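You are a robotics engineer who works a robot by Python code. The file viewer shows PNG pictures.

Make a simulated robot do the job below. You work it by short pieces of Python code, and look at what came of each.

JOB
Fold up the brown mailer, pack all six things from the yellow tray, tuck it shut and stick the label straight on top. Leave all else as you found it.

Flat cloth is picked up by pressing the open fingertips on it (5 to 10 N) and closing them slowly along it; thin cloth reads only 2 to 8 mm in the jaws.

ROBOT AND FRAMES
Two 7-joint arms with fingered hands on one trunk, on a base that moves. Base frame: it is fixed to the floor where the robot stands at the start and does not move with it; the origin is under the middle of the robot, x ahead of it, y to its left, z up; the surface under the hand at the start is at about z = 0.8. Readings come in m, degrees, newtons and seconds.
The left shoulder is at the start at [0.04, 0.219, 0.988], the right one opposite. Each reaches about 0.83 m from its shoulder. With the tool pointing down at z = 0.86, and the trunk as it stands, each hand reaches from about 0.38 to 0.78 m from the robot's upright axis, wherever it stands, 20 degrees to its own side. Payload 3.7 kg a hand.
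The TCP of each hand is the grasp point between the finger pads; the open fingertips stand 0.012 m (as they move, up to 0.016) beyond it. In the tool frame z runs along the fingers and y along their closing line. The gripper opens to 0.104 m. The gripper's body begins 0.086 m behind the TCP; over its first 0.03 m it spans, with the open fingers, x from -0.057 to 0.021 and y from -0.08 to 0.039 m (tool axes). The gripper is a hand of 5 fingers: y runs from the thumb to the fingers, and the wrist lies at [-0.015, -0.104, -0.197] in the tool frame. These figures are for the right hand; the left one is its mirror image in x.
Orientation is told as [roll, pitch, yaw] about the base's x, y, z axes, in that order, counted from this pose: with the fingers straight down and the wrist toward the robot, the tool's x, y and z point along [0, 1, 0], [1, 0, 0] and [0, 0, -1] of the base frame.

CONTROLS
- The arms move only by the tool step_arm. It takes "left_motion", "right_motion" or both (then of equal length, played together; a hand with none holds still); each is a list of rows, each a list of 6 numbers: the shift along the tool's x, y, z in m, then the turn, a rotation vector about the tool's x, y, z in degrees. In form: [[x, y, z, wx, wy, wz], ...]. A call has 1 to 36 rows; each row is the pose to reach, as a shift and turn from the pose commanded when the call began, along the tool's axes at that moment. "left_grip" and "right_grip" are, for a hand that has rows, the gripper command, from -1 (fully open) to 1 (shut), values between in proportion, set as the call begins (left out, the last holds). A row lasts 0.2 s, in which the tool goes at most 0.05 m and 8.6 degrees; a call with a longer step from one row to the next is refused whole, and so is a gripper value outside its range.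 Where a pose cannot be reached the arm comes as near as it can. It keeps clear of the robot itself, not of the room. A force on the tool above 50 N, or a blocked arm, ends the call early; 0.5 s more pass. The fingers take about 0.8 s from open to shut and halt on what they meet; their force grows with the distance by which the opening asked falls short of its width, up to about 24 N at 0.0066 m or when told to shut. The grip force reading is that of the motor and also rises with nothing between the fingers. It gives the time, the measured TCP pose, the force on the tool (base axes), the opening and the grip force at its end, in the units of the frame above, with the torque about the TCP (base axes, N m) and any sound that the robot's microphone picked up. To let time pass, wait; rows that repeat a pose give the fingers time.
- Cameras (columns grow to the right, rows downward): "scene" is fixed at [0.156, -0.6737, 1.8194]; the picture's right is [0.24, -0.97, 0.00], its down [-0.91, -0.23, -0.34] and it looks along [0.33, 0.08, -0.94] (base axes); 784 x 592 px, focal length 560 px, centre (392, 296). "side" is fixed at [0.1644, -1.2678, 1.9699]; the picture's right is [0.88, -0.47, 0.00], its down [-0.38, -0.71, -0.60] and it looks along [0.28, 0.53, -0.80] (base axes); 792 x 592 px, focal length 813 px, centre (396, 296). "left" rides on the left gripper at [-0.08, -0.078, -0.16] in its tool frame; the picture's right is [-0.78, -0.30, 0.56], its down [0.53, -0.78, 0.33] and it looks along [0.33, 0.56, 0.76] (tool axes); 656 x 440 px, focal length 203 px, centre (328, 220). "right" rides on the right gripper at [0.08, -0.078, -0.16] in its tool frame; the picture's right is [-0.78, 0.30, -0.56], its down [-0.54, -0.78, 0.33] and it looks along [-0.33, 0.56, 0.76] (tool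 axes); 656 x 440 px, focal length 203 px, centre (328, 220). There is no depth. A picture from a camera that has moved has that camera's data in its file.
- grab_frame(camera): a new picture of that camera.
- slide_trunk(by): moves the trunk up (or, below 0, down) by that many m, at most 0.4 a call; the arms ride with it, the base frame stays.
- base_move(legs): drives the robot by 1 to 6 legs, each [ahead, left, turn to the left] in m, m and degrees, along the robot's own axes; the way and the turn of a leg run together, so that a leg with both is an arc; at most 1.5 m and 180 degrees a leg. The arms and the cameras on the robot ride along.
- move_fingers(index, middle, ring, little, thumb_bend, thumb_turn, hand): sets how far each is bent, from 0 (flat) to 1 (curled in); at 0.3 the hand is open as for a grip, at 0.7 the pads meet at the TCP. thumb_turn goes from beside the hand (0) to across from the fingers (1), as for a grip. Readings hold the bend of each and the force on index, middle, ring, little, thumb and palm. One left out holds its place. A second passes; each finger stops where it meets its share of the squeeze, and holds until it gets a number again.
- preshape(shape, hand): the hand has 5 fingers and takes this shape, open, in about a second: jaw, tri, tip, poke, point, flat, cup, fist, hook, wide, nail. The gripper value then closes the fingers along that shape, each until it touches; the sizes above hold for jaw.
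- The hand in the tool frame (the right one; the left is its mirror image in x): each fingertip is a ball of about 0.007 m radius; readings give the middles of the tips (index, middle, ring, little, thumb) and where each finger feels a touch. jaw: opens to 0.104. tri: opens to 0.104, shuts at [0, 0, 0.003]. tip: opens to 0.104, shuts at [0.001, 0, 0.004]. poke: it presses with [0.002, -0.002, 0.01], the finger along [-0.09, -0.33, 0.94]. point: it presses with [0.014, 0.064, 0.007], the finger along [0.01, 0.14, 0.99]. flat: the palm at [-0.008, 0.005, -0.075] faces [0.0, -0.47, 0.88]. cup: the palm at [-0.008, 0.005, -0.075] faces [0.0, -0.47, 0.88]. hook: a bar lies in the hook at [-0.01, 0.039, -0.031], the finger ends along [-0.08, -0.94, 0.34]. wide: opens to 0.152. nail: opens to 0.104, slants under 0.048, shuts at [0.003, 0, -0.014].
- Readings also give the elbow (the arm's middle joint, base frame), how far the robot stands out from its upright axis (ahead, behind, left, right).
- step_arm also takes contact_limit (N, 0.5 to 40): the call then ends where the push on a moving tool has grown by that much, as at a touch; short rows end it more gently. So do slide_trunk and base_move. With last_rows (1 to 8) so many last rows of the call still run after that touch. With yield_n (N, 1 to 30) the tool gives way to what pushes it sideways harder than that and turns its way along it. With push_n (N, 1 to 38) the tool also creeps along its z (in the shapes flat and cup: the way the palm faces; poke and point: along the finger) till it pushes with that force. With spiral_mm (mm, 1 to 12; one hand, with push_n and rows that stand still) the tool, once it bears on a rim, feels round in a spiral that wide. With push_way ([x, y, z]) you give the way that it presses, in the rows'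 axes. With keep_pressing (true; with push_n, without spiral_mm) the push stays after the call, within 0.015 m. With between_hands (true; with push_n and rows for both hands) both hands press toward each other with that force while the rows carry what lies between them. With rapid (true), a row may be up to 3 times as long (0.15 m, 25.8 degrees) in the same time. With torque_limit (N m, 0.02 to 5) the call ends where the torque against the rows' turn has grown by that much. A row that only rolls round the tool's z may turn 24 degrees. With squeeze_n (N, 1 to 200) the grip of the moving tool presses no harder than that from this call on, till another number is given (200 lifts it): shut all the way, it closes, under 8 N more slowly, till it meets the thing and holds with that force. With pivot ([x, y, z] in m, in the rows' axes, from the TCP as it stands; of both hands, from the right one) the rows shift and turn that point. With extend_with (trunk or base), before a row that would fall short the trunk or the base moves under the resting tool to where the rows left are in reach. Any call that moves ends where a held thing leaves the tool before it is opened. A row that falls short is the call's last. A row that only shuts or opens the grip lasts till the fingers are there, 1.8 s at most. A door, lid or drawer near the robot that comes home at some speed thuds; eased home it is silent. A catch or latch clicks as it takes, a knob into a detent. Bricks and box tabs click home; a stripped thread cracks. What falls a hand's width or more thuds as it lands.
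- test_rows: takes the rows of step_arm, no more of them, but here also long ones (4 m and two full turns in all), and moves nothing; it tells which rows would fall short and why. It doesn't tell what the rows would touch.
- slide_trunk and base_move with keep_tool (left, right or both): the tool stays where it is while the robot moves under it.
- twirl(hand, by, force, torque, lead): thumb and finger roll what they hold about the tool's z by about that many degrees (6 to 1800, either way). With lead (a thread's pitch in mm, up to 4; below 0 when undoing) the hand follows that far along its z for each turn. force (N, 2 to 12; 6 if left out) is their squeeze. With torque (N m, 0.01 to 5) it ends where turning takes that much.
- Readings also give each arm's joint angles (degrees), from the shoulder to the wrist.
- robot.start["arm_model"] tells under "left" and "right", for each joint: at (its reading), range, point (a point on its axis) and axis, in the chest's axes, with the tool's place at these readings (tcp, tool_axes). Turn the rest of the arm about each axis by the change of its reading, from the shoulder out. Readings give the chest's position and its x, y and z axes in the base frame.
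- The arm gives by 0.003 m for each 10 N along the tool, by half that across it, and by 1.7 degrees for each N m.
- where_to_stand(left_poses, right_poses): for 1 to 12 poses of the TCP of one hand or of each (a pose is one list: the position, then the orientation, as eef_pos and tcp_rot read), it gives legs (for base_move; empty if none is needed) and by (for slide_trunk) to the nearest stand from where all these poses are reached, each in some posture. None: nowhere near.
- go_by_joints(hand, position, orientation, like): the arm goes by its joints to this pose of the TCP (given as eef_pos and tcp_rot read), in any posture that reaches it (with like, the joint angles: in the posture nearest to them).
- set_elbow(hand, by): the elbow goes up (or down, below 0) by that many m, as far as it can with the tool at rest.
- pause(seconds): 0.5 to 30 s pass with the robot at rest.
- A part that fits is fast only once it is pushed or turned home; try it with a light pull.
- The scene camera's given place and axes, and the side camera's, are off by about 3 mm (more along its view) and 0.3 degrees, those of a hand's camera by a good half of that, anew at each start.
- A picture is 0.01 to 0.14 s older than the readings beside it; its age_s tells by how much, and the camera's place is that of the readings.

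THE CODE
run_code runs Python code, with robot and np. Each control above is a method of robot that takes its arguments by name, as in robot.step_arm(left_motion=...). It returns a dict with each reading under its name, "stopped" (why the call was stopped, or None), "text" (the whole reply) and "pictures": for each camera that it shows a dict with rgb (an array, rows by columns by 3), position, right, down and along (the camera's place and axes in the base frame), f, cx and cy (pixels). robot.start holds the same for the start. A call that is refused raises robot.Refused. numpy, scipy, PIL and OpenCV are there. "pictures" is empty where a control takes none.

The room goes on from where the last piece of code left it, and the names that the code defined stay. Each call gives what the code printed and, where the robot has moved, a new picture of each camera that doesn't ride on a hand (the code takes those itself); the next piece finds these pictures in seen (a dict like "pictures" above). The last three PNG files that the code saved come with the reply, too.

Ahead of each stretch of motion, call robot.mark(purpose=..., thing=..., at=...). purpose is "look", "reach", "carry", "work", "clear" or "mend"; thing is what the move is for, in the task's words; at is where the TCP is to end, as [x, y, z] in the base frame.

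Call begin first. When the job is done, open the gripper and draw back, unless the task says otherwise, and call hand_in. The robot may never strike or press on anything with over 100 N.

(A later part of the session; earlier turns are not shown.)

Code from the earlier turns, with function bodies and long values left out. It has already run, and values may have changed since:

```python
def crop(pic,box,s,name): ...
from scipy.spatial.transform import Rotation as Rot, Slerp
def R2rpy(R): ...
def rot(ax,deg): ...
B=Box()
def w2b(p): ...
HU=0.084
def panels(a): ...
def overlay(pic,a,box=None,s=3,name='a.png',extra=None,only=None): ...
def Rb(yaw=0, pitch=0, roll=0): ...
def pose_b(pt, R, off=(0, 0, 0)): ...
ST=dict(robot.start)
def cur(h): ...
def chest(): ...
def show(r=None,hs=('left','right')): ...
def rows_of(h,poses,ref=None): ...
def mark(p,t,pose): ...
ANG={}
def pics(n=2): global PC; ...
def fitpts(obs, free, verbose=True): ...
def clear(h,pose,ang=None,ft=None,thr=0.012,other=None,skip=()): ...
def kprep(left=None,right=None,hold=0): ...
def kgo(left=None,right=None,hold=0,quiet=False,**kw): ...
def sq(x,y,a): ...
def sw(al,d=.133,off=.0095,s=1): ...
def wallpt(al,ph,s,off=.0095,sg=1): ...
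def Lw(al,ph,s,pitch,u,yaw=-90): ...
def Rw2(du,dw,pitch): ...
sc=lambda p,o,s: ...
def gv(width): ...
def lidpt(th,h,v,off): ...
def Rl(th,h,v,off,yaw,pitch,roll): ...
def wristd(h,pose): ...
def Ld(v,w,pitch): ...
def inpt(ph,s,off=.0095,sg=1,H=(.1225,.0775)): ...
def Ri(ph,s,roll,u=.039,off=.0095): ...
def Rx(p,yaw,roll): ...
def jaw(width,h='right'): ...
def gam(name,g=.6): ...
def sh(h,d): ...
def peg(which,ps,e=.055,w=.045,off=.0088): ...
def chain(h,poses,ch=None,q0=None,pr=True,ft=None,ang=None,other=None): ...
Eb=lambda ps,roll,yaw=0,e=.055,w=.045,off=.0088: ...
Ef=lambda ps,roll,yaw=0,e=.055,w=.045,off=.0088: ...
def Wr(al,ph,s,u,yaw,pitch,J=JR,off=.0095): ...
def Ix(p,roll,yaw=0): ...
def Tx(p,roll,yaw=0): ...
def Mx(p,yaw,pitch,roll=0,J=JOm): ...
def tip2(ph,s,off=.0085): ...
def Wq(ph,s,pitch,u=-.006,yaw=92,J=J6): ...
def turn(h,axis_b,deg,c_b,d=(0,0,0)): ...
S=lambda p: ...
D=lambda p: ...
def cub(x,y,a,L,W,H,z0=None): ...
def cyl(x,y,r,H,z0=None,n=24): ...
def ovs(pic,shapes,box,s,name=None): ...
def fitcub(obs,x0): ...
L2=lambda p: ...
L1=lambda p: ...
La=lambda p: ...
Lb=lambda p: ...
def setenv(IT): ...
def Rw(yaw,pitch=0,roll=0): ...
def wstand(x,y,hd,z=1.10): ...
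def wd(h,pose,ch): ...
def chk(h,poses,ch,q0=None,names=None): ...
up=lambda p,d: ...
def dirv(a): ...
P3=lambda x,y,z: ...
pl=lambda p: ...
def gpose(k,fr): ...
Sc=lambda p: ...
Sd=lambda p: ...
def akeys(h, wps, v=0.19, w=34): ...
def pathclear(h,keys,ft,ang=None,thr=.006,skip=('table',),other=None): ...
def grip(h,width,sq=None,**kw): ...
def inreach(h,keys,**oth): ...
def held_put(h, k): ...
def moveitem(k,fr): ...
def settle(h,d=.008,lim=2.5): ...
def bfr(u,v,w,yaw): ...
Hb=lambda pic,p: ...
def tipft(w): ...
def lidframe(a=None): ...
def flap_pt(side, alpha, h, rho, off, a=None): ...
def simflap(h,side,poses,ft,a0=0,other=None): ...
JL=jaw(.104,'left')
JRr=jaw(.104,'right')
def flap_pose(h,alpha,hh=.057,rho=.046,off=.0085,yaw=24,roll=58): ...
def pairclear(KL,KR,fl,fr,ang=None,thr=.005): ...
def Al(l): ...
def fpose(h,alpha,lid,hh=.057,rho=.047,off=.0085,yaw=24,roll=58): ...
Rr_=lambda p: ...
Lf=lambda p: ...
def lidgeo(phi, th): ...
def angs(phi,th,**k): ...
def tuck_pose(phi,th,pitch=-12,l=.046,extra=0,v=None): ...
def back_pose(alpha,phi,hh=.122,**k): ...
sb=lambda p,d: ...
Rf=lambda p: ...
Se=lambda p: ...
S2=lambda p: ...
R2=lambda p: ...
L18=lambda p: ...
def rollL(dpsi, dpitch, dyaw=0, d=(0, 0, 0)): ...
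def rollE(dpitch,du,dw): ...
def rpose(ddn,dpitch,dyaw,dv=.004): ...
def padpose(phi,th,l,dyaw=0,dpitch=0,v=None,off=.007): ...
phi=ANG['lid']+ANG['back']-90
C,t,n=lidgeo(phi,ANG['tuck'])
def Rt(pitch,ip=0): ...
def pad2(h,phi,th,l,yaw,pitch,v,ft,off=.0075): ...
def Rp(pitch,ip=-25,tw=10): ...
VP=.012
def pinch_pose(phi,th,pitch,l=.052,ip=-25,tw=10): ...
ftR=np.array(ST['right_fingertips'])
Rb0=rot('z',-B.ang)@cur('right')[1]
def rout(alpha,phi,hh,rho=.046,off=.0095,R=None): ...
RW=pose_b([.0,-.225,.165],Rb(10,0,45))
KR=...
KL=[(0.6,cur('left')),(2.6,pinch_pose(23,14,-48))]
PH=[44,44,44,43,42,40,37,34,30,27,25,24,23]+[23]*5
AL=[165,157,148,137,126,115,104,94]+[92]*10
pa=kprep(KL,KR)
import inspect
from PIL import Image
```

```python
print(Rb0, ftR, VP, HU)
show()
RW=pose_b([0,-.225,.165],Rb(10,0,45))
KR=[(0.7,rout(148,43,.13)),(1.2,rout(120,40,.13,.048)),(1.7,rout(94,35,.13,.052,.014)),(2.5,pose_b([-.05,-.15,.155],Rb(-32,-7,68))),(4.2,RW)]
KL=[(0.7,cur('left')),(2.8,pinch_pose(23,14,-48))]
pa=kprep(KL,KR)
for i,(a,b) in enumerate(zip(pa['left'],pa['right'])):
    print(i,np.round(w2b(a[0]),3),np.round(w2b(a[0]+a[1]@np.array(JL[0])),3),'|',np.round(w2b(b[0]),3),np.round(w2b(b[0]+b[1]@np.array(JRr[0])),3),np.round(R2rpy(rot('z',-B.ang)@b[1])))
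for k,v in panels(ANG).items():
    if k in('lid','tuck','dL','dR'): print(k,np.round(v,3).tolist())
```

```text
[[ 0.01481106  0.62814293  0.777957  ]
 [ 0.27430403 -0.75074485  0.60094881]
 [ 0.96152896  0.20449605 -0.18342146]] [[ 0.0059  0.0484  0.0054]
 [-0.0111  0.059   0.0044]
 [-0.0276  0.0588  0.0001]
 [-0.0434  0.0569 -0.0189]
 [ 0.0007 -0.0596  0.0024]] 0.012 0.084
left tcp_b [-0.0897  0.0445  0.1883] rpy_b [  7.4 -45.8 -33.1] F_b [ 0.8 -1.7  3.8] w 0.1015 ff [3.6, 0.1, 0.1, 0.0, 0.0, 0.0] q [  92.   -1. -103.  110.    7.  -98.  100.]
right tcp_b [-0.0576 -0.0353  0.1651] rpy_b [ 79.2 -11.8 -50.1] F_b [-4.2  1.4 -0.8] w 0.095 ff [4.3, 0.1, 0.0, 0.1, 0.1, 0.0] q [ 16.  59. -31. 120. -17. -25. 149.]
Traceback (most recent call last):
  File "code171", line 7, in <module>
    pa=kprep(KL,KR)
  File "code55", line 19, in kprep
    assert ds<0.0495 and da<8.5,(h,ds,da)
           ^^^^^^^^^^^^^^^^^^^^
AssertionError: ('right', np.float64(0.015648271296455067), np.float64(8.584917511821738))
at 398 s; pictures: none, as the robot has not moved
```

```python
def dang(A,B_): return np.degrees(Rot.from_matrix(A@B_.T).magnitude())
print(dang(cur('right')[1],KR[0][1][1]),dang(KR[2][1][1],KR[3][1][1]),dang(KR[3][1][1],KR[4][1][1]))
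KR=[(0.7,rout(148,43,.13)),(1.2,rout(120,40,.13,.048)),(1.7,rout(94,35,.13,.052,.014)),(2.5,pose_b([-.05,-.15,.155],Rb(-32,-7,68))),(4.4,RW)]
pa=kprep(KL,KR)
for i,(a,b) in enumerate(zip(pa['left'],pa['right'])):
    print(i,np.round(w2b(a[0]),3),np.round(w2b(a[0]+a[1]@np.array(JL[0])),3),'|',np.round(w2b(b[0]),3),np.round(w2b(b[0]+b[1]@np.array(JRr[0])),3),np.round(R2rpy(rot('z',-B.ang)@b[1])))
for k,v in panels(ANG).items():
    if k in('lid','tuck','dL','dR'): print(k,np.round(v,3).tolist())
```

```text
2.529944591549221e-15 17.53805812558889 53.01176534101407
0 [-0.09   0.044  0.188] [-0.056  0.016  0.228] | [-0.058 -0.037  0.159] [-0.018 -0.078  0.177] [ 79. -12. -50.]
1 [-0.09   0.044  0.188] [-0.056  0.016  0.228] | [-0.057 -0.043  0.147] [-0.018 -0.084  0.164] [ 79. -12. -50.]
2 [-0.09   0.044  0.188] [-0.056  0.016  0.228] | [-0.057 -0.049  0.136] [-0.018 -0.09   0.153] [ 79. -12. -50.]
3 [-0.089  0.044  0.189] [-0.056  0.016  0.229] | [-0.058 -0.056  0.133] [-0.019 -0.097  0.15 ] [ 79. -12. -50.]
4 [-0.085  0.043  0.193] [-0.051  0.015  0.233] | [-0.062 -0.063  0.131] [-0.022 -0.104  0.148] [ 79. -12. -50.]
5 [-0.078  0.04   0.2  ] [-0.044  0.013  0.241] | [-0.064 -0.071  0.131] [-0.025 -0.112  0.148] [ 79. -12. -50.]
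6 [-0.069  0.036  0.209] [-0.034  0.011  0.251] | [-0.064 -0.08   0.132] [-0.025 -0.121  0.149] [ 79. -12. -50.]
7 [-0.058  0.032  0.22 ] [-0.023  0.008  0.263] | [-0.063 -0.091  0.135] [-0.024 -0.132  0.152] [ 79. -12. -50.]
8 [-0.046  0.028  0.232] [-0.011  0.006  0.275] | [-0.062 -0.103  0.139] [-0.022 -0.144  0.156] [ 79. -12. -50.]
9 [-0.035  0.023  0.244] [0.    0.003 0.287] | [-0.06  -0.117  0.144] [-0.018 -0.156  0.159] [ 76. -10. -47.]
10 [-0.024  0.019  0.254] [0.011 0.001 0.298] | [-0.056 -0.131  0.149] [-0.011 -0.168  0.161] [ 72.  -7. -44.]
11 [-0.016  0.016  0.262] [ 0.019 -0.001  0.307] | [-0.052 -0.144  0.154] [-0.004 -0.178  0.162] [ 69.  -4. -40.]
12 [-0.01   0.014  0.268] [ 0.025 -0.002  0.313] | [-0.048 -0.155  0.156] [ 0.002 -0.186  0.162] [ 67.  -2. -37.]
13 [-0.008  0.013  0.27 ] [ 0.027 -0.003  0.315] | [-0.043 -0.166  0.158] [ 0.01  -0.193  0.163] [ 65.  -1. -32.]
14 [-0.008  0.013  0.27 ] [ 0.027 -0.003  0.315] | [-0.036 -0.177  0.159] [ 0.019 -0.198  0.165] [ 63.  -1. -26.]
15 [-0.008  0.013  0.27 ] [ 0.027 -0.003  0.315] | [-0.03  -0.188  0.161] [ 0.028 -0.202  0.166] [ 60.  -2. -19.]
16 [-0.008  0.013  0.27 ] [ 0.027 -0.003  0.315] | [-0.022 -0.197  0.162] [ 0.036 -0.204  0.167] [ 56.  -2. -12.]
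17 [-0.008  0.013  0.27 ] [ 0.027 -0.003  0.315] | [-0.016 -0.206  0.163] [ 0.044 -0.206  0.167] [53. -1. -6.]
18 [-0.008  0.013  0.27 ] [ 0.027 -0.003  0.315] | [-0.009 -0.214  0.164] [ 0.049 -0.207  0.168] [50. -1.  1.]
19 [-0.008  0.013  0.27 ] [ 0.027 -0.003  0.315] | [-0.005 -0.22   0.164] [ 0.054 -0.208  0.167] [47. -1.  6.]
20 [-0.008  0.013  0.27 ] [ 0.027 -0.003  0.315] | [-0.001 -0.224  0.165] [ 0.056 -0.208  0.167] [46. -0.  9.]
21 [-0.008  0.013  0.27 ] [ 0.027 -0.003  0.315] | [-0.    -0.225  0.165] [ 0.057 -0.208  0.167] [45.  0. 10.]
lid [[0.09, -0.118, 0.075], [-0.023, -0.118, 0.196], [-0.023, 0.118, 0.196], [0.09, 0.118, 0.075]]
tuck [[-0.023, -0.113, 0.196], [-0.068, -0.113, 0.218], [-0.081, -0.107, 0.224], [-0.085, -0.093, 0.227], [-0.085, 0.093, 0.227], [-0.081, 0.107, 0.224], [-0.068, 0.113, 0.218], [-0.023, 0.113, 0.196]]
dL [[0.089, 0.118, 0.076], [0.073, 0.118, 0.068], [0.051, 0.118, 0.067], [0.026, 0.118, 0.072], [-0.007, 0.118, 0.083], [-0.05, 0.118, 0.129], [-0.018, 0.118, 0.19]]
dR [[0.089, -0.118, 0.076], [0.083, -0.101, 0.078], [0.072, -0.084, 0.087], [0.057, -0.069, 0.1], [0.034, -0.053, 0.121], [-0.009, -0.053, 0.167], [-0.018, -0.118, 0.19]]
at 398 s; pictures: none, as the robot has not moved
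```

```python
def state_for(a,b):
    # lid angle held by the left index (tuck 16-21 deg), flap angle from the right index
    il=w2b(a[0]+a[1]@np.array(JL[0]))
    best=22
    for ph in np.arange(22,46,.5):
        C,t,n=lidgeo(ph,16+5*(ph-22)/21)
        if (np.array([il[0],il[2]])-C)@n>=.0085: best=ph;break
    return best
for i,(a,b) in enumerate(zip(pa['left'],pa['right'])):
    ph=state_for(a,b); al=np.interp((i+1)*.2,[0,.7,1.2,1.7],[172,148,120,92])
    A=angs(ph,16+5*(ph-22)/21,dR=al)
    print(i,ph,round(al),'L',clear('left',a,A,JL,thr=.008,skip=('table',),other=(b,JRr)),'| R',clear('right',b,A,JRr,thr=.008,skip=('table',)))
inreach('left',KL,right=KR)
```

```text
0 41.5 165 L tuck:{'indextip': 0, 'index': 3, 'middletip': 5} | R lid:{'indextip': 5} dR:{'indextip': -4, 'middletip': 5, 'index': 6}
1 41.5 158 L tuck:{'indextip': 0, 'index': 3, 'middletip': 5} | R dR:{'indextip': -2, 'index': 7}
2 41.5 151 L tuck:{'indextip': 0, 'index': 3, 'middletip': 5} | R dR:{'indextip': 3}
3 41.5 142 L tuck:{'indextip': 1, 'index': 3, 'middletip': 6} | R dR:{'indextip': 3}
4 40.0 131 L tuck:{'indextip': 1, 'index': 3, 'middletip': 6} | R dR:{'indextip': 6}
5 37.0 120 L tuck:{'indextip': 0, 'index': 2, 'middletip': 5} | R 
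6 33.5 109 L tuck:{'index': 1, 'indextip': 1, 'middletip': 6} | R 
7 29.0 98 L tuck:{'index': -1, 'indextip': 0, 'middletip': 5} | R 
8 25.0 92 L tuck:{'index': -1, 'indextip': 1, 'middletip': 7} | R 
9 22.0 92 L tuck:{'index': 4, 'indextip': 6} | R 
10 22.0 92 L  | R 
11 22.0 92 L  | R 
12 22.0 92 L  | R 
13 22.0 92 L  | R 
14 22.0 92 L  | R 
15 22.0 92 L  | R 
16 22.0 92 L  | R 
17 22.0 92 L  | R 
18 22.0 92 L  | R 
19 22.0 92 L  | R 
20 22.0 92 L  | R 
21 22.0 92 L  | R 
22 rows: right hand would fall short: row 19, 20, 21, 22 (row 19: joint 4 at its end (1 is at the shoulder); short by 0.007 m and 3.0 degrees; no clear posture reaches the last pose from here; it does with the base 0.071 m ahead and -0.071 to the left; it does with the tool turned by [-20.0, -17.0, -15.0] degrees about the base axes; with extend_with the robot looks for a place from which the rows are in reach)
left fingertips at the last pose, as now bent (base frame): [[0.5, -0.43, 1.11], [0.511, -0.416, 1.11], [0.516, -0.401, 1.11], [0.511, -0.378, 1.117], [0.434, -0.4, 1.021]]
right fingertips at the last pose, as now bent (base frame): [[0.519, -0.637, 0.971], [0.516, -0.647, 0.957], [0.517, -0.663, 0.947], [0.517, -0.687, 0.95], [0.397, -0.653, 0.966]]
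at 398 s; pictures: scene, side
```

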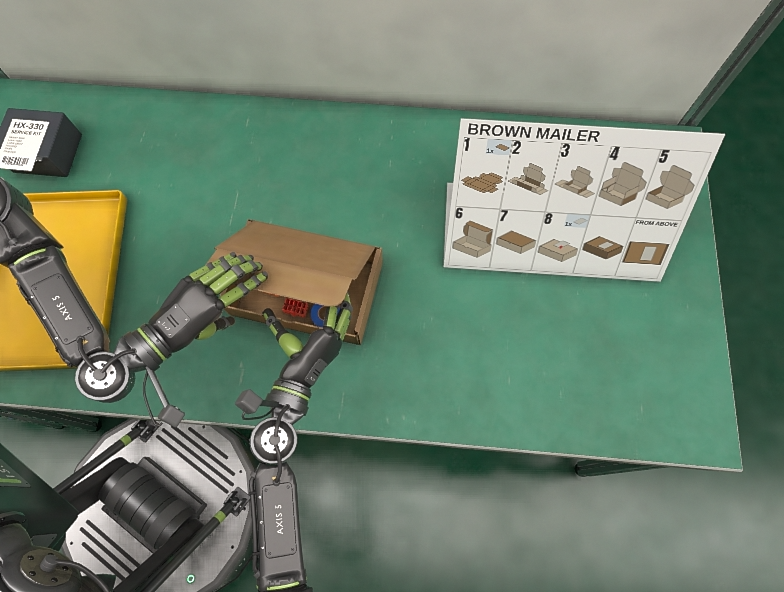

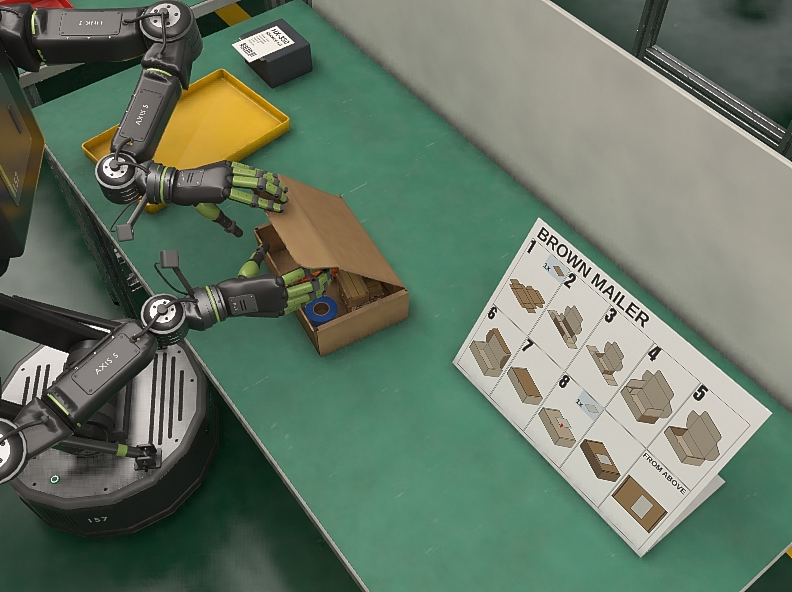

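```python
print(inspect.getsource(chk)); 
for pt,R in [([.03,-.215,.17],Rb(0,0,50)),([.02,-.215,.165],Rb(-10,0,55)),([.04,-.21,.17],Rb(15,0,45)),([.0,-.21,.16],Rb(-15,0,58)),([.03,-.2,.15],Rb(20,0,45))]:
    RW=pose_b(pt,R)
    KR=[(0.7,rout(148,43,.13)),(1.2,rout(120,40,.13,.048)),(1.7,rout(94,35,.13,.052,.014)),(2.5,pose_b([-.05,-.15,.155],Rb(-32,-7,68))),(4.4,RW)]
    print(pt,clear('right',RW,angs(22,16,dR=90),JRr,thr=.04,skip=('table',)))
    pa=kprep(KL,KR); r=robot.test_rows(right_motion=rows_of('right',pa['right'])); print('  ',r['text'].split('\n')[0][:200])
```

```text
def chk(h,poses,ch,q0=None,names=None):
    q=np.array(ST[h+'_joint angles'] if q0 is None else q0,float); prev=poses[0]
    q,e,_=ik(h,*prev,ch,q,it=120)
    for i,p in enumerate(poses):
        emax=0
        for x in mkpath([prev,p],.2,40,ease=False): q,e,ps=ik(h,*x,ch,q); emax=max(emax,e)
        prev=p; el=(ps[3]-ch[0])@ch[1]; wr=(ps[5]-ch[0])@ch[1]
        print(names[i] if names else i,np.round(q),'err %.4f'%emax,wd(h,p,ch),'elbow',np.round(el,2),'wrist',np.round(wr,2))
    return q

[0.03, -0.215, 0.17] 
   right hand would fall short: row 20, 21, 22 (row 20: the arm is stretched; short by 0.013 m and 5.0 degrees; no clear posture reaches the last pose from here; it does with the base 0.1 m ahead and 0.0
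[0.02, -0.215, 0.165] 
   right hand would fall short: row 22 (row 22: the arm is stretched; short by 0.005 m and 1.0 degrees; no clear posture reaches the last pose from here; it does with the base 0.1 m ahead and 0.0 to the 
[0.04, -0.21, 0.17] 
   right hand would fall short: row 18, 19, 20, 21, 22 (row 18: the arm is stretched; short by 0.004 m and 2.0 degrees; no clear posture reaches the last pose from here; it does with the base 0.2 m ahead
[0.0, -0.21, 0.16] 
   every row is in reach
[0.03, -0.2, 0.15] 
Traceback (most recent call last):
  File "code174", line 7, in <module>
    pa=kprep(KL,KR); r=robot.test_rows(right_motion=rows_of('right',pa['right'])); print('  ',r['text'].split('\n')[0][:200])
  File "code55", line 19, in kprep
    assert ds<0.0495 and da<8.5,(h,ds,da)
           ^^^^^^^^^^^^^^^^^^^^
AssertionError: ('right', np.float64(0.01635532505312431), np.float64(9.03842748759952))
at 398 s; pictures: scene, side
```

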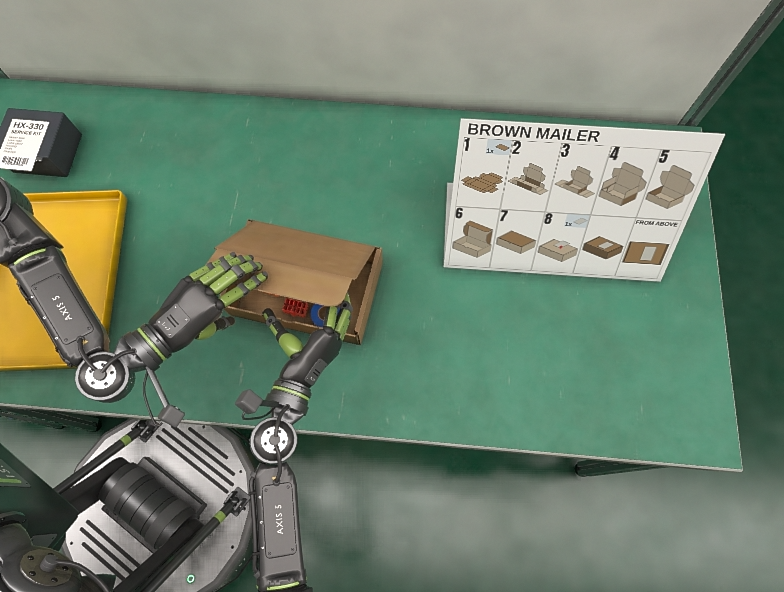

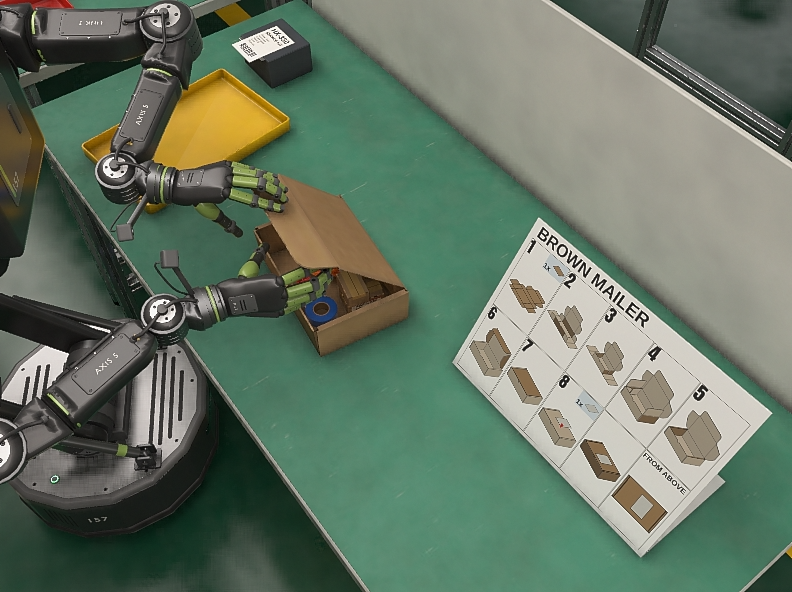

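```python
JS=jaw(0.0,'right'); print(np.round(JS,4))
def lidpress(phi,h,v,R,ft,off=.008):
    b=np.radians(ANG['back']); Hh=np.array([HU+.0755*np.cos(b),.0755*np.sin(b)]); f=np.radians(phi)
    x=Hh+h*np.array([-np.sin(f),np.cos(f)])+off*np.array([np.cos(f),np.sin(f)])
    return pose_b([x[0],v,x[1]],R,ft)
ch=chest()
for R,nm in [(Rb(50,0,15),'50,0,15'),(Rb(50,0,30),'50,0,30'),(Rb(30,0,30),'30,0,30'),(Rb(0,-10,45),'0,-10,45'),(Rb(20,-15,35),'20,-15,35'),(Rb(40,-15,25),'40,-15,25')]:
    print(nm,[ (wd('right',lidpress(ph,h,-.04,R,JS[1]),ch),clear('right',lidpress(ph,h,-.04,R,JS[1]),angs(ph,90,dR=90),JS,thr=.008,skip=('table',))) for ph,h in[(45,.06),(70,.06),(90,.06)]])
for pt,R in [([-.02,-.2,.17],Rb(20,0,45)),([-.02,-.2,.17],Rb(0,-5,50)),([-.01,-.2,.16],Rb(10,-10,45))]:
    print(pt,wd('right',pose_b(pt,R),ch),clear('right',pose_b(pt,R),angs(22,16,dR=90),JRr,thr=.03,skip=('table',)))
```

```text
[[ 0.006  0.007  0.004]
 [-0.011  0.007  0.004]
 [-0.027  0.008  0.   ]
 [-0.042  0.01  -0.012]
 [ 0.    -0.008  0.003]]
50,0,15 [(0.611, "lid:{'thumbtip': -8, 'thumb': -7, 'indextip': -7}"), (0.595, "lid:{'thumbtip': -4, 'indextip': -1, 'middletip': -1}"), (0.59, "lid:{'ringtip': -1, 'middletip': -1, 'thumbtip': 3}")]
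50,0,30 [(0.657, "lid:{'thumbtip': -9, 'thumb': -3, 'indextip': -3}"), (0.643, "lid:{'thumbtip': -1, 'middletip': -1, 'ringtip': -1}"), (0.638, "lid:{'ringtip': -5, 'littletip': -2, 'middletip': -1}")]
30,0,30 [(0.607, "lid:{'thumbtip': -9, 'thumb': -5, 'middletip': -1}"), (0.593, "lid:{'ringtip': -2, 'thumbtip': -1, 'middletip': -1}"), (0.589, "lid:{'ringtip': -5, 'littletip': -2, 'middletip': -1}")]
0,-10,45 [(0.514, "lid:{'flange': -19, 'littletip': -8, 'thumb': -8} tuck:{'flange': -15, 'palm': 8} dR:{'flange': -13, 'palm': 1}"), (0.503, "lid:{'ringtip': -9, 'littletip': -7, 'little': -3}"), (0.501, "lid:{'ringtip': -8, 'littletip': -6, 'little': -5}")]
20,-15,35 [(0.546, "lid:{'thumb': -10, 'thumbtip': -8, 'flange': -3} tuck:{'flange': 0} dR:{'flange': -2}"), (0.534, "lid:{'ringtip': -4, 'thumbtip': -4, 'littletip': -1}"), (0.532, "lid:{'ringtip': -7, 'littletip': -5, 'middletip': -1}")]
40,-15,25 [(0.587, "lid:{'thumb': -10, 'thumbtip': -6, 'indextip': -3}"), (0.574, "lid:{'thumbtip': -6, 'middletip': -1, 'ringtip': 0}"), (0.571, "lid:{'ringtip': -4, 'middletip': -1, 'thumbtip': 1}")]
[-0.02, -0.2, 0.17] 0.656 
[-0.02, -0.2, 0.17] 0.588 
[-0.01, -0.2, 0.16] 0.604
at 398 s; pictures: none, as the robot has not moved
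```

```python
RW=pose_b([-.025,-.2,.168],Rb(-4,-6,50))
KR=[(0.7,rout(148,43,.13)),(1.2,rout(120,40,.13,.048)),(1.7,rout(94,35,.13,.052,.014)),(2.5,pose_b([-.05,-.15,.155],Rb(-32,-7,68))),(4.0,RW)]
KL=[(0.9,cur('left')),(3.2,pinch_pose(23,14,-48))]
pa=kprep(KL,KR); r=robot.test_rows(**{h+'_motion':rows_of(h,pa[h]) for h in pa}); print(r['text'].split('\n')[0][:200])
assert 'every row is in reach' in r['text']
mark('clear','right dust flap of the mailer',RW)
r=kgo(left=KL,right=KR)
pics()
overlay(PC['scene'],angs(22,16,dR=90),(190,170,420,380),4,'a.png',only=('lid','tuck','dL','dR','front','oR','oL'))
overlay(PC['side'],angs(22,16,dR=90),(200,80,460,370),3.3,'b.png',only=('lid','tuck','dL','dR','front','oR','oL'))
Image.fromarray(np.vstack([PC['left']['rgb'],PC['right']['rgb']])).save('c.png')
```

```text
every row is in reach
stopped: None | t 402.8 | []
   ["left joints allow a turn about the tool's z of: [150.0, -90.0]", "right joints allow a turn about the tool's z of: [20.0, -20.0]"]
left tcp_b [-0.0061  0.0106  0.2669] rpy_b [-13.2 -50.9 -14.8] F_b [ 0.1 -0.1  0.5] w 0.1029 ff [0.0, 0.0, 0.0, 0.0, 0.0, 0.0] q [ 94.   2. -95.  96.   4. -85. 103.]
right tcp_b [-0.0236 -0.2013  0.168 ] rpy_b [50.3 -3.7 -8.5] F_b [-0.1 -0.1 -0.1] w 0.0972 ff [0.0, 0.1, 0.0, 0.0, 0.0, 0.0] q [  99.   55. -117.   50.   -9.   57.  154.]
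at 407 s; pictures: scene, side, a.png, b.png, c.png
```

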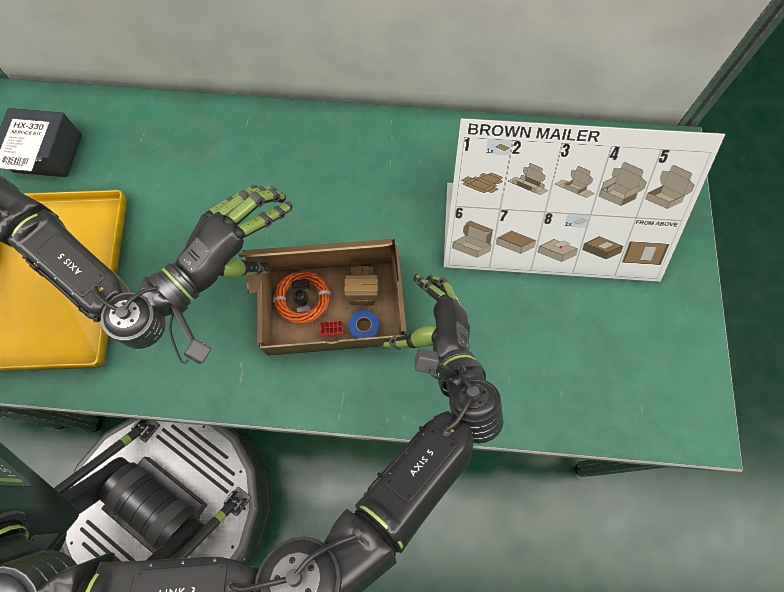

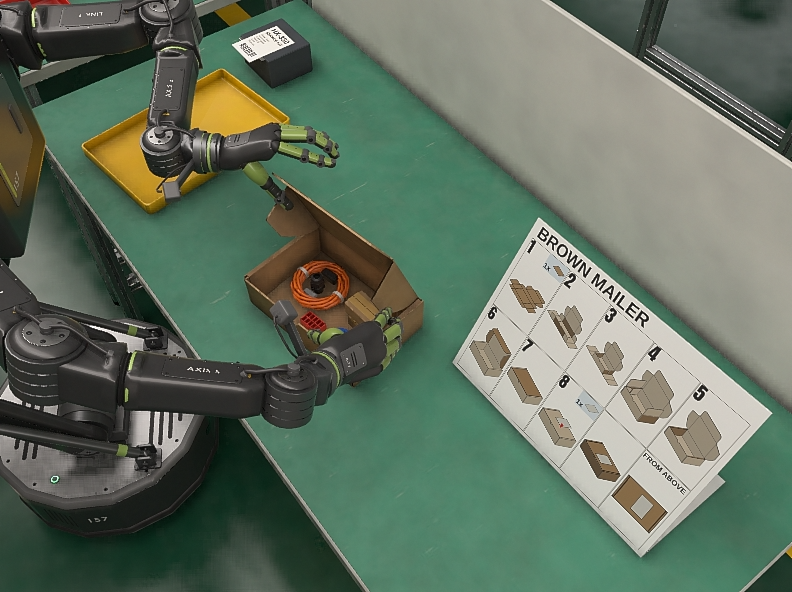

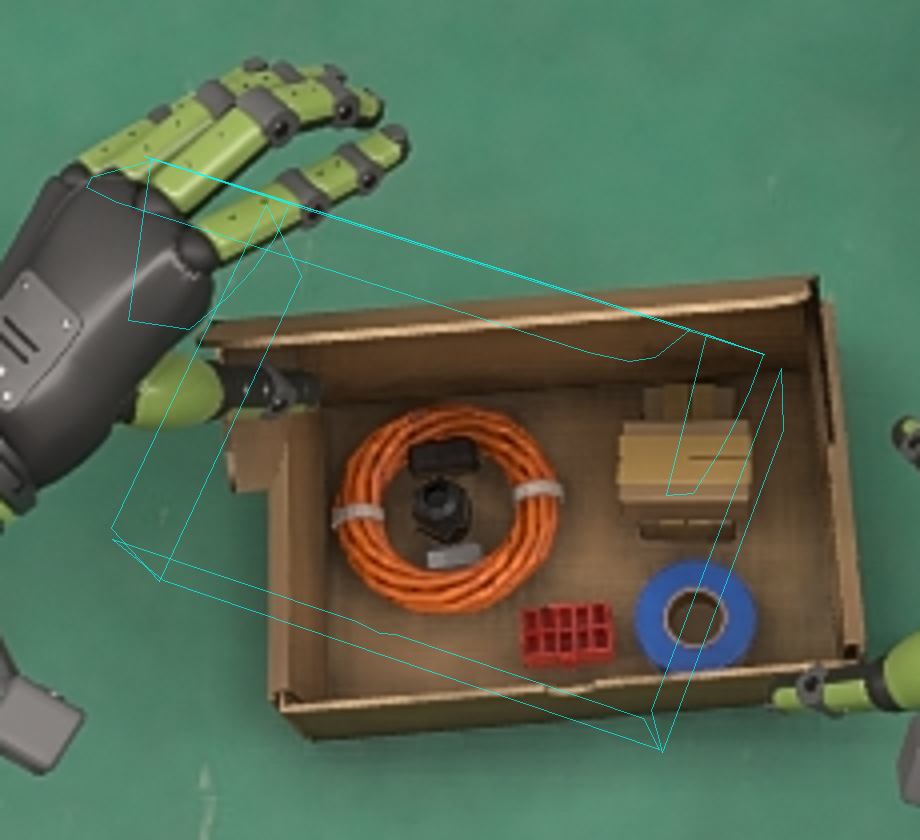

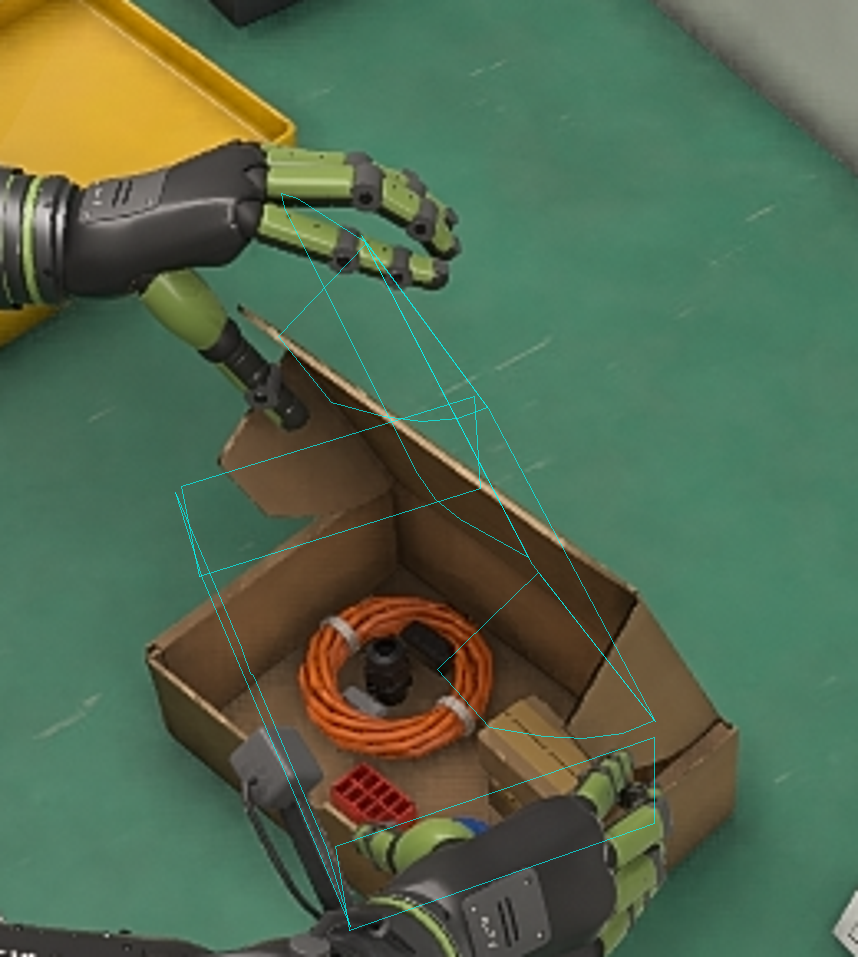

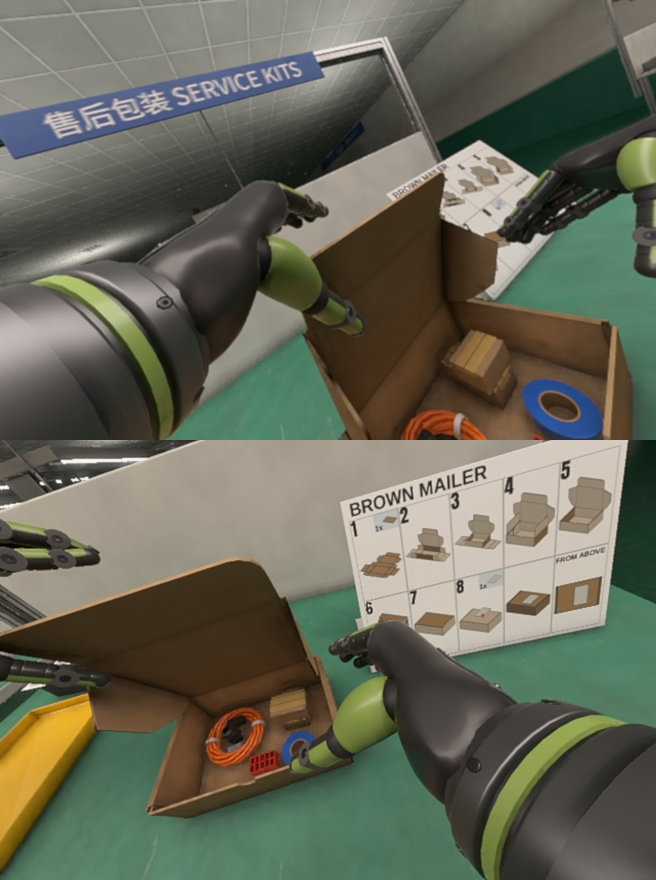

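```python
for k,v in panels(angs(22,16,dR=90)).items():
    if k in('front','oL','oR','back','lid','tuck','dL','dR'): print(k,np.round(v,3).tolist())
crop(PC['scene'],(220,210,440,380),4.5,'a.png'); crop(PC['side'],(230,150,450,380),4.2,'b.png'); crop(PC['right'],(0,90,380,400),2.6,'c.png')
```

```text
front [[-0.084, -0.126, 0.0], [-0.089, -0.126, 0.075], [-0.089, -0.01, 0.075], [-0.089, 0.0, 0.065], [-0.089, 0.01, 0.075], [-0.089, 0.126, 0.075], [-0.084, 0.126, 0.0]]
back [[0.084, -0.126, 0.0], [0.09, -0.126, 0.075], [0.09, 0.126, 0.075], [0.084, 0.126, 0.0]]
lid [[0.09, -0.118, 0.075], [0.028, -0.118, 0.228], [0.028, 0.118, 0.228], [0.09, 0.118, 0.075]]
tuck [[0.028, -0.113, 0.228], [-0.003, -0.113, 0.268], [-0.012, -0.107, 0.279], [-0.015, -0.093, 0.283], [-0.015, 0.093, 0.283], [-0.012, 0.107, 0.279], [-0.003, 0.113, 0.268], [0.028, 0.113, 0.228]]
dL [[0.089, 0.118, 0.077], [0.071, 0.118, 0.075], [0.05, 0.118, 0.082], [0.029, 0.118, 0.094], [0.002, 0.118, 0.117], [-0.022, 0.118, 0.175], [0.031, 0.118, 0.221]]
oL [[-0.085, 0.128, 0.0], [0.085, 0.128, 0.0], [0.085, 0.128, 0.077], [-0.085, 0.128, 0.077]]
dR [[0.089, -0.118, 0.077], [0.071, -0.118, 0.075], [0.05, -0.118, 0.082], [0.029, -0.118, 0.094], [0.002, -0.118, 0.117], [-0.022, -0.118, 0.175], [0.031, -0.118, 0.221]]
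oR [[-0.085, -0.128, 0.0], [0.085, -0.128, 0.0], [0.085, -0.128, 0.077], [-0.085, -0.128, 0.077]]
at 407 s; pictures: a.png, b.png, c.png
```

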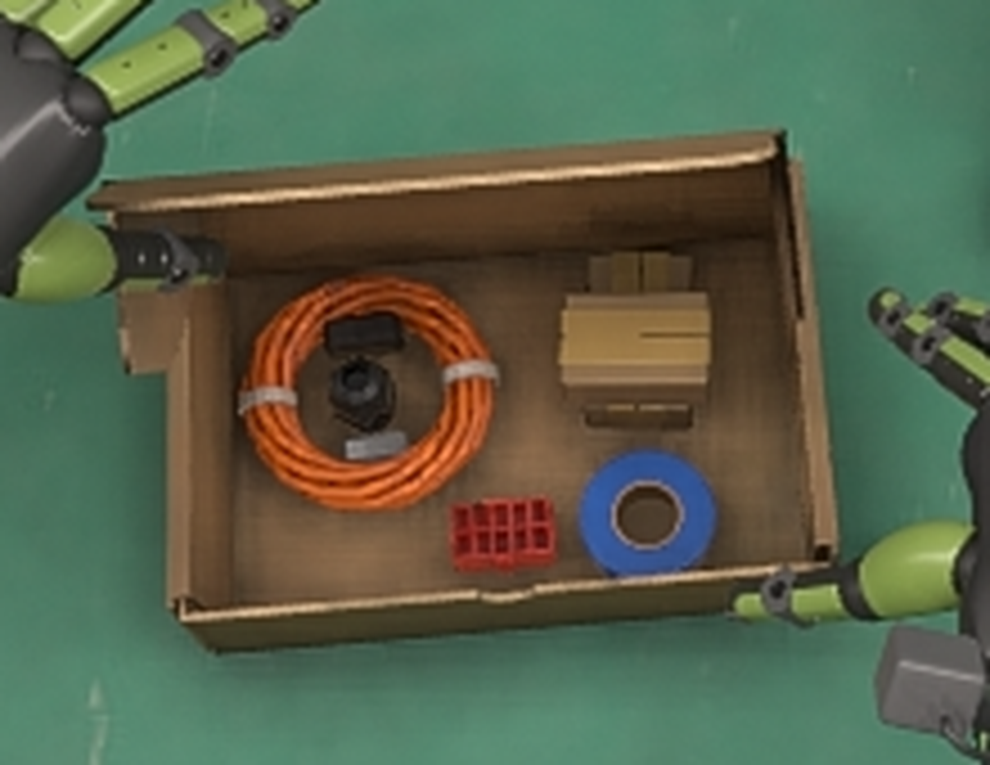

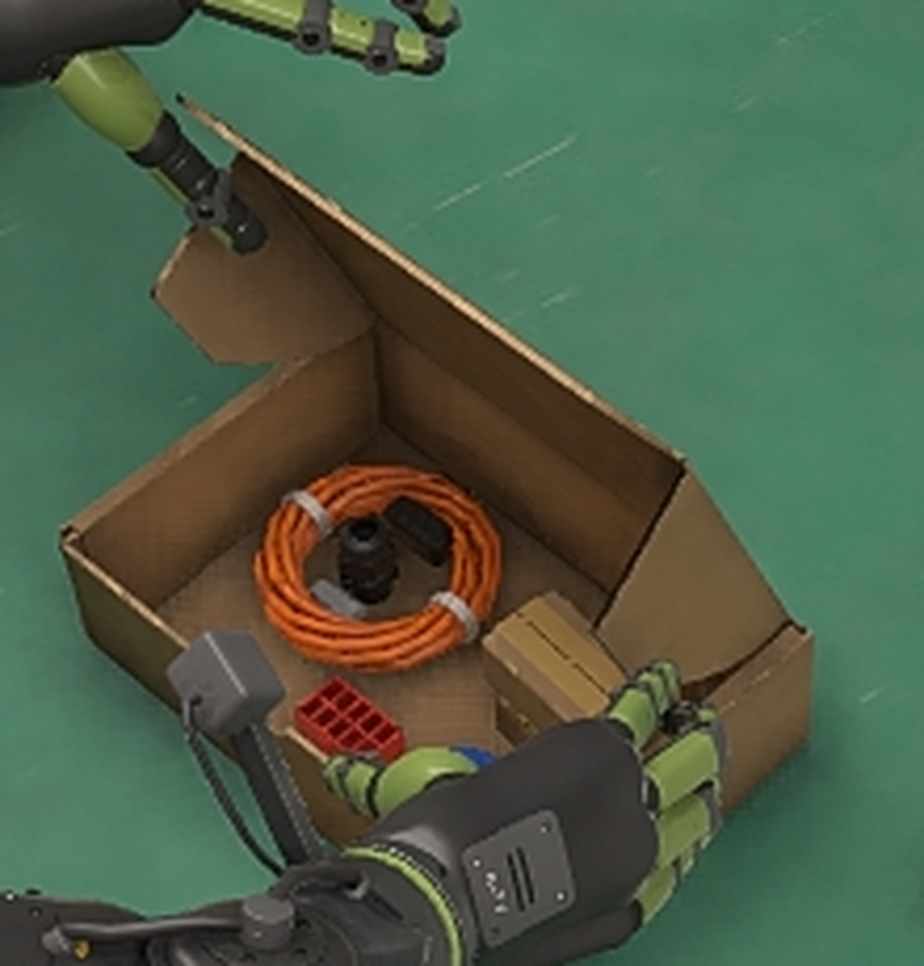

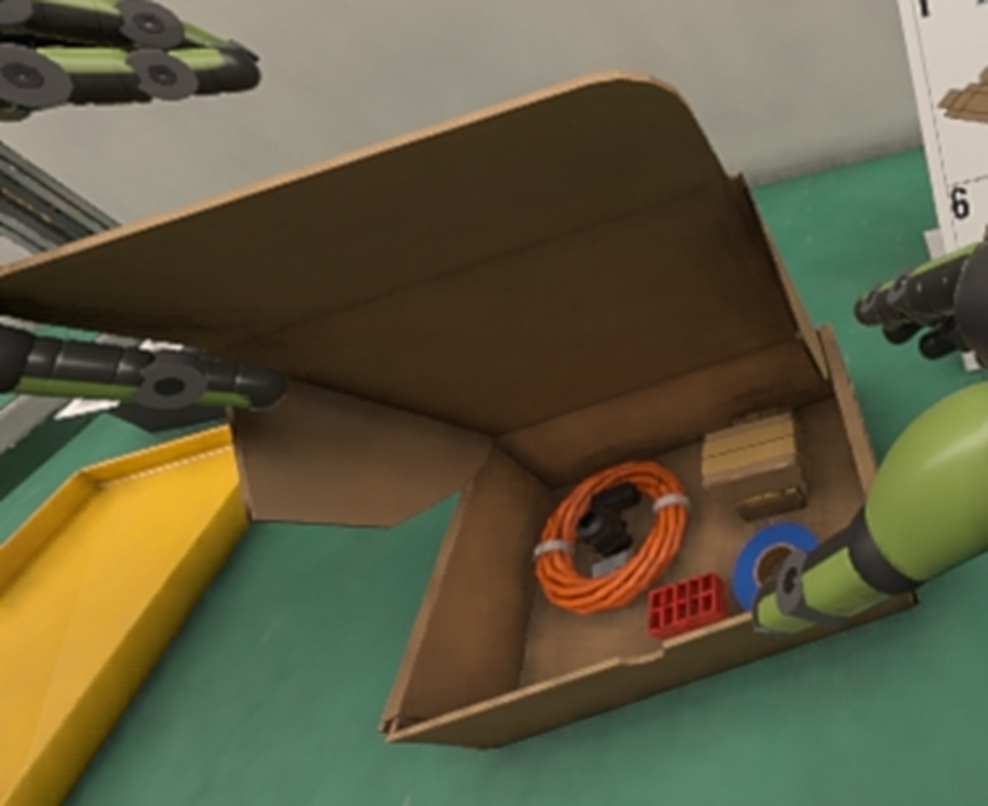

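```python
def cv(o,s): return lambda x,y:np.array([o[0]+x/s-.5,o[1]+y/s-.5])
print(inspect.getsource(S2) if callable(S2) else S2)
```

```text
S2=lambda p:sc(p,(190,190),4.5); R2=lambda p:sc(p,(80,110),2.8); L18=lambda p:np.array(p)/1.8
at 407 s; pictures: none, as the robot has not moved
```

```python
def cv(o,s): return lambda x,y:np.array([o[0]+x/s,o[1]+y/s])
a_,b_,c_=cv((220,210),4.5),cv((230,150),4.2),cv((0,90),2.6)
ANG.update(lid=26,tuck=14,dR=90); B.ang=17; B.O[:2]=[.46,-.47]
S,D,Rr=PC['scene'],PC['side'],PC['right']
obs=[(S,'front',5,a_(182,616)),(S,'front',1,a_(832,562)),(S,'front',3,a_(508,598)),(S,'front',6,a_(215,651)),(S,'lid',1,a_(785,131)),(S,'lid',2,a_(103,182)),(S,'dR',5,a_(800,318)),(S,'dL',5,a_(126,368)),
(D,'front',5,b_(64,541)),(D,'oR',2,b_(811,632)),(D,'lid',1,b_(688,466)),(D,'dR',5,b_(597,626)),(D,'dL',5,b_(155,293)),(D,'dL',4,b_(218,362)),(D,'tuck',4,b_(181,98)),
(Rr,'front',5,c_(389,738)),(Rr,'front',1,c_(915,597)),(Rr,'lid',1,c_(741,175)),(Rr,'dL',5,c_(252,519)),(Rr,'dL',4,c_(392,526)),(Rr,'dR',5,c_(826,378)),(Rr,'tuck',3,c_(617,73))]
fitpts(obs,['x','y','ang','lid','tuck','dL','dR'])
print(B.O,B.ang,ANG['lid']+ANG['back']-90)
overlay(S,ANG,(220,210,440,380),4.5,'a.png',only=('lid','tuck','dL','dR','front','oR','oL'))
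overlay(D,ANG,(230,150,450,380),4.2,'b.png',only=('lid','tuck','dL','dR','front','oR','oL'))
overlay(Rr,ANG,(0,90,380,400),2.6,'c.png',only=('lid','tuck','dL','dR','front','oR','oL')); show()
```

```text
{'x': 230.9, 'y': -240.1, 'ang': 17.9, 'lid': 27.4, 'tuck': 7.2, 'dL': 83.0, 'dR': 88.9} [ -0.5   0.8   0.4   4.    0.5   1.5   1.3   0.6   2.5   3.1   1.7   0.5
   1.7   3.2  -1.    0.7  -1.5  -0.   -1.    2.9  -1.4   2.5  -1.6   4.9
  -0.9  -0.1  -0.6  -1.4   4.2   2.7  -1.4   0.9  -4.9  -7.6   4.5   1.9
   1.4   0.3   0.6  -0.7  -6.5 -12.6  -4.5   1.2]
[ 0.46185747 -0.48017049  0.8025    ] 17.899651450122647 23.18287244289445
left tcp_b [0.0265 0.0631 0.2669] rpy_b [-13.2 -50.9 -37.4] F_b [ 0.1 -0.1  0.5] w 0.1029 ff [0.0, 0.0, 0.0, 0.0, 0.0, 0.0] q [ 94.   2. -95.  96.   4. -85. 103.]
right tcp_b [-0.0712 -0.1258  0.168 ] rpy_b [ 50.3  -3.7 -31.1] F_b [-0.1 -0.1 -0.1] w 0.0972 ff [0.0, 0.1, 0.0, 0.0, 0.0, 0.0] q [  99.   55. -117.   50.   -9.   57.  154.]
at 407 s; pictures: a.png, b.png, c.png
```

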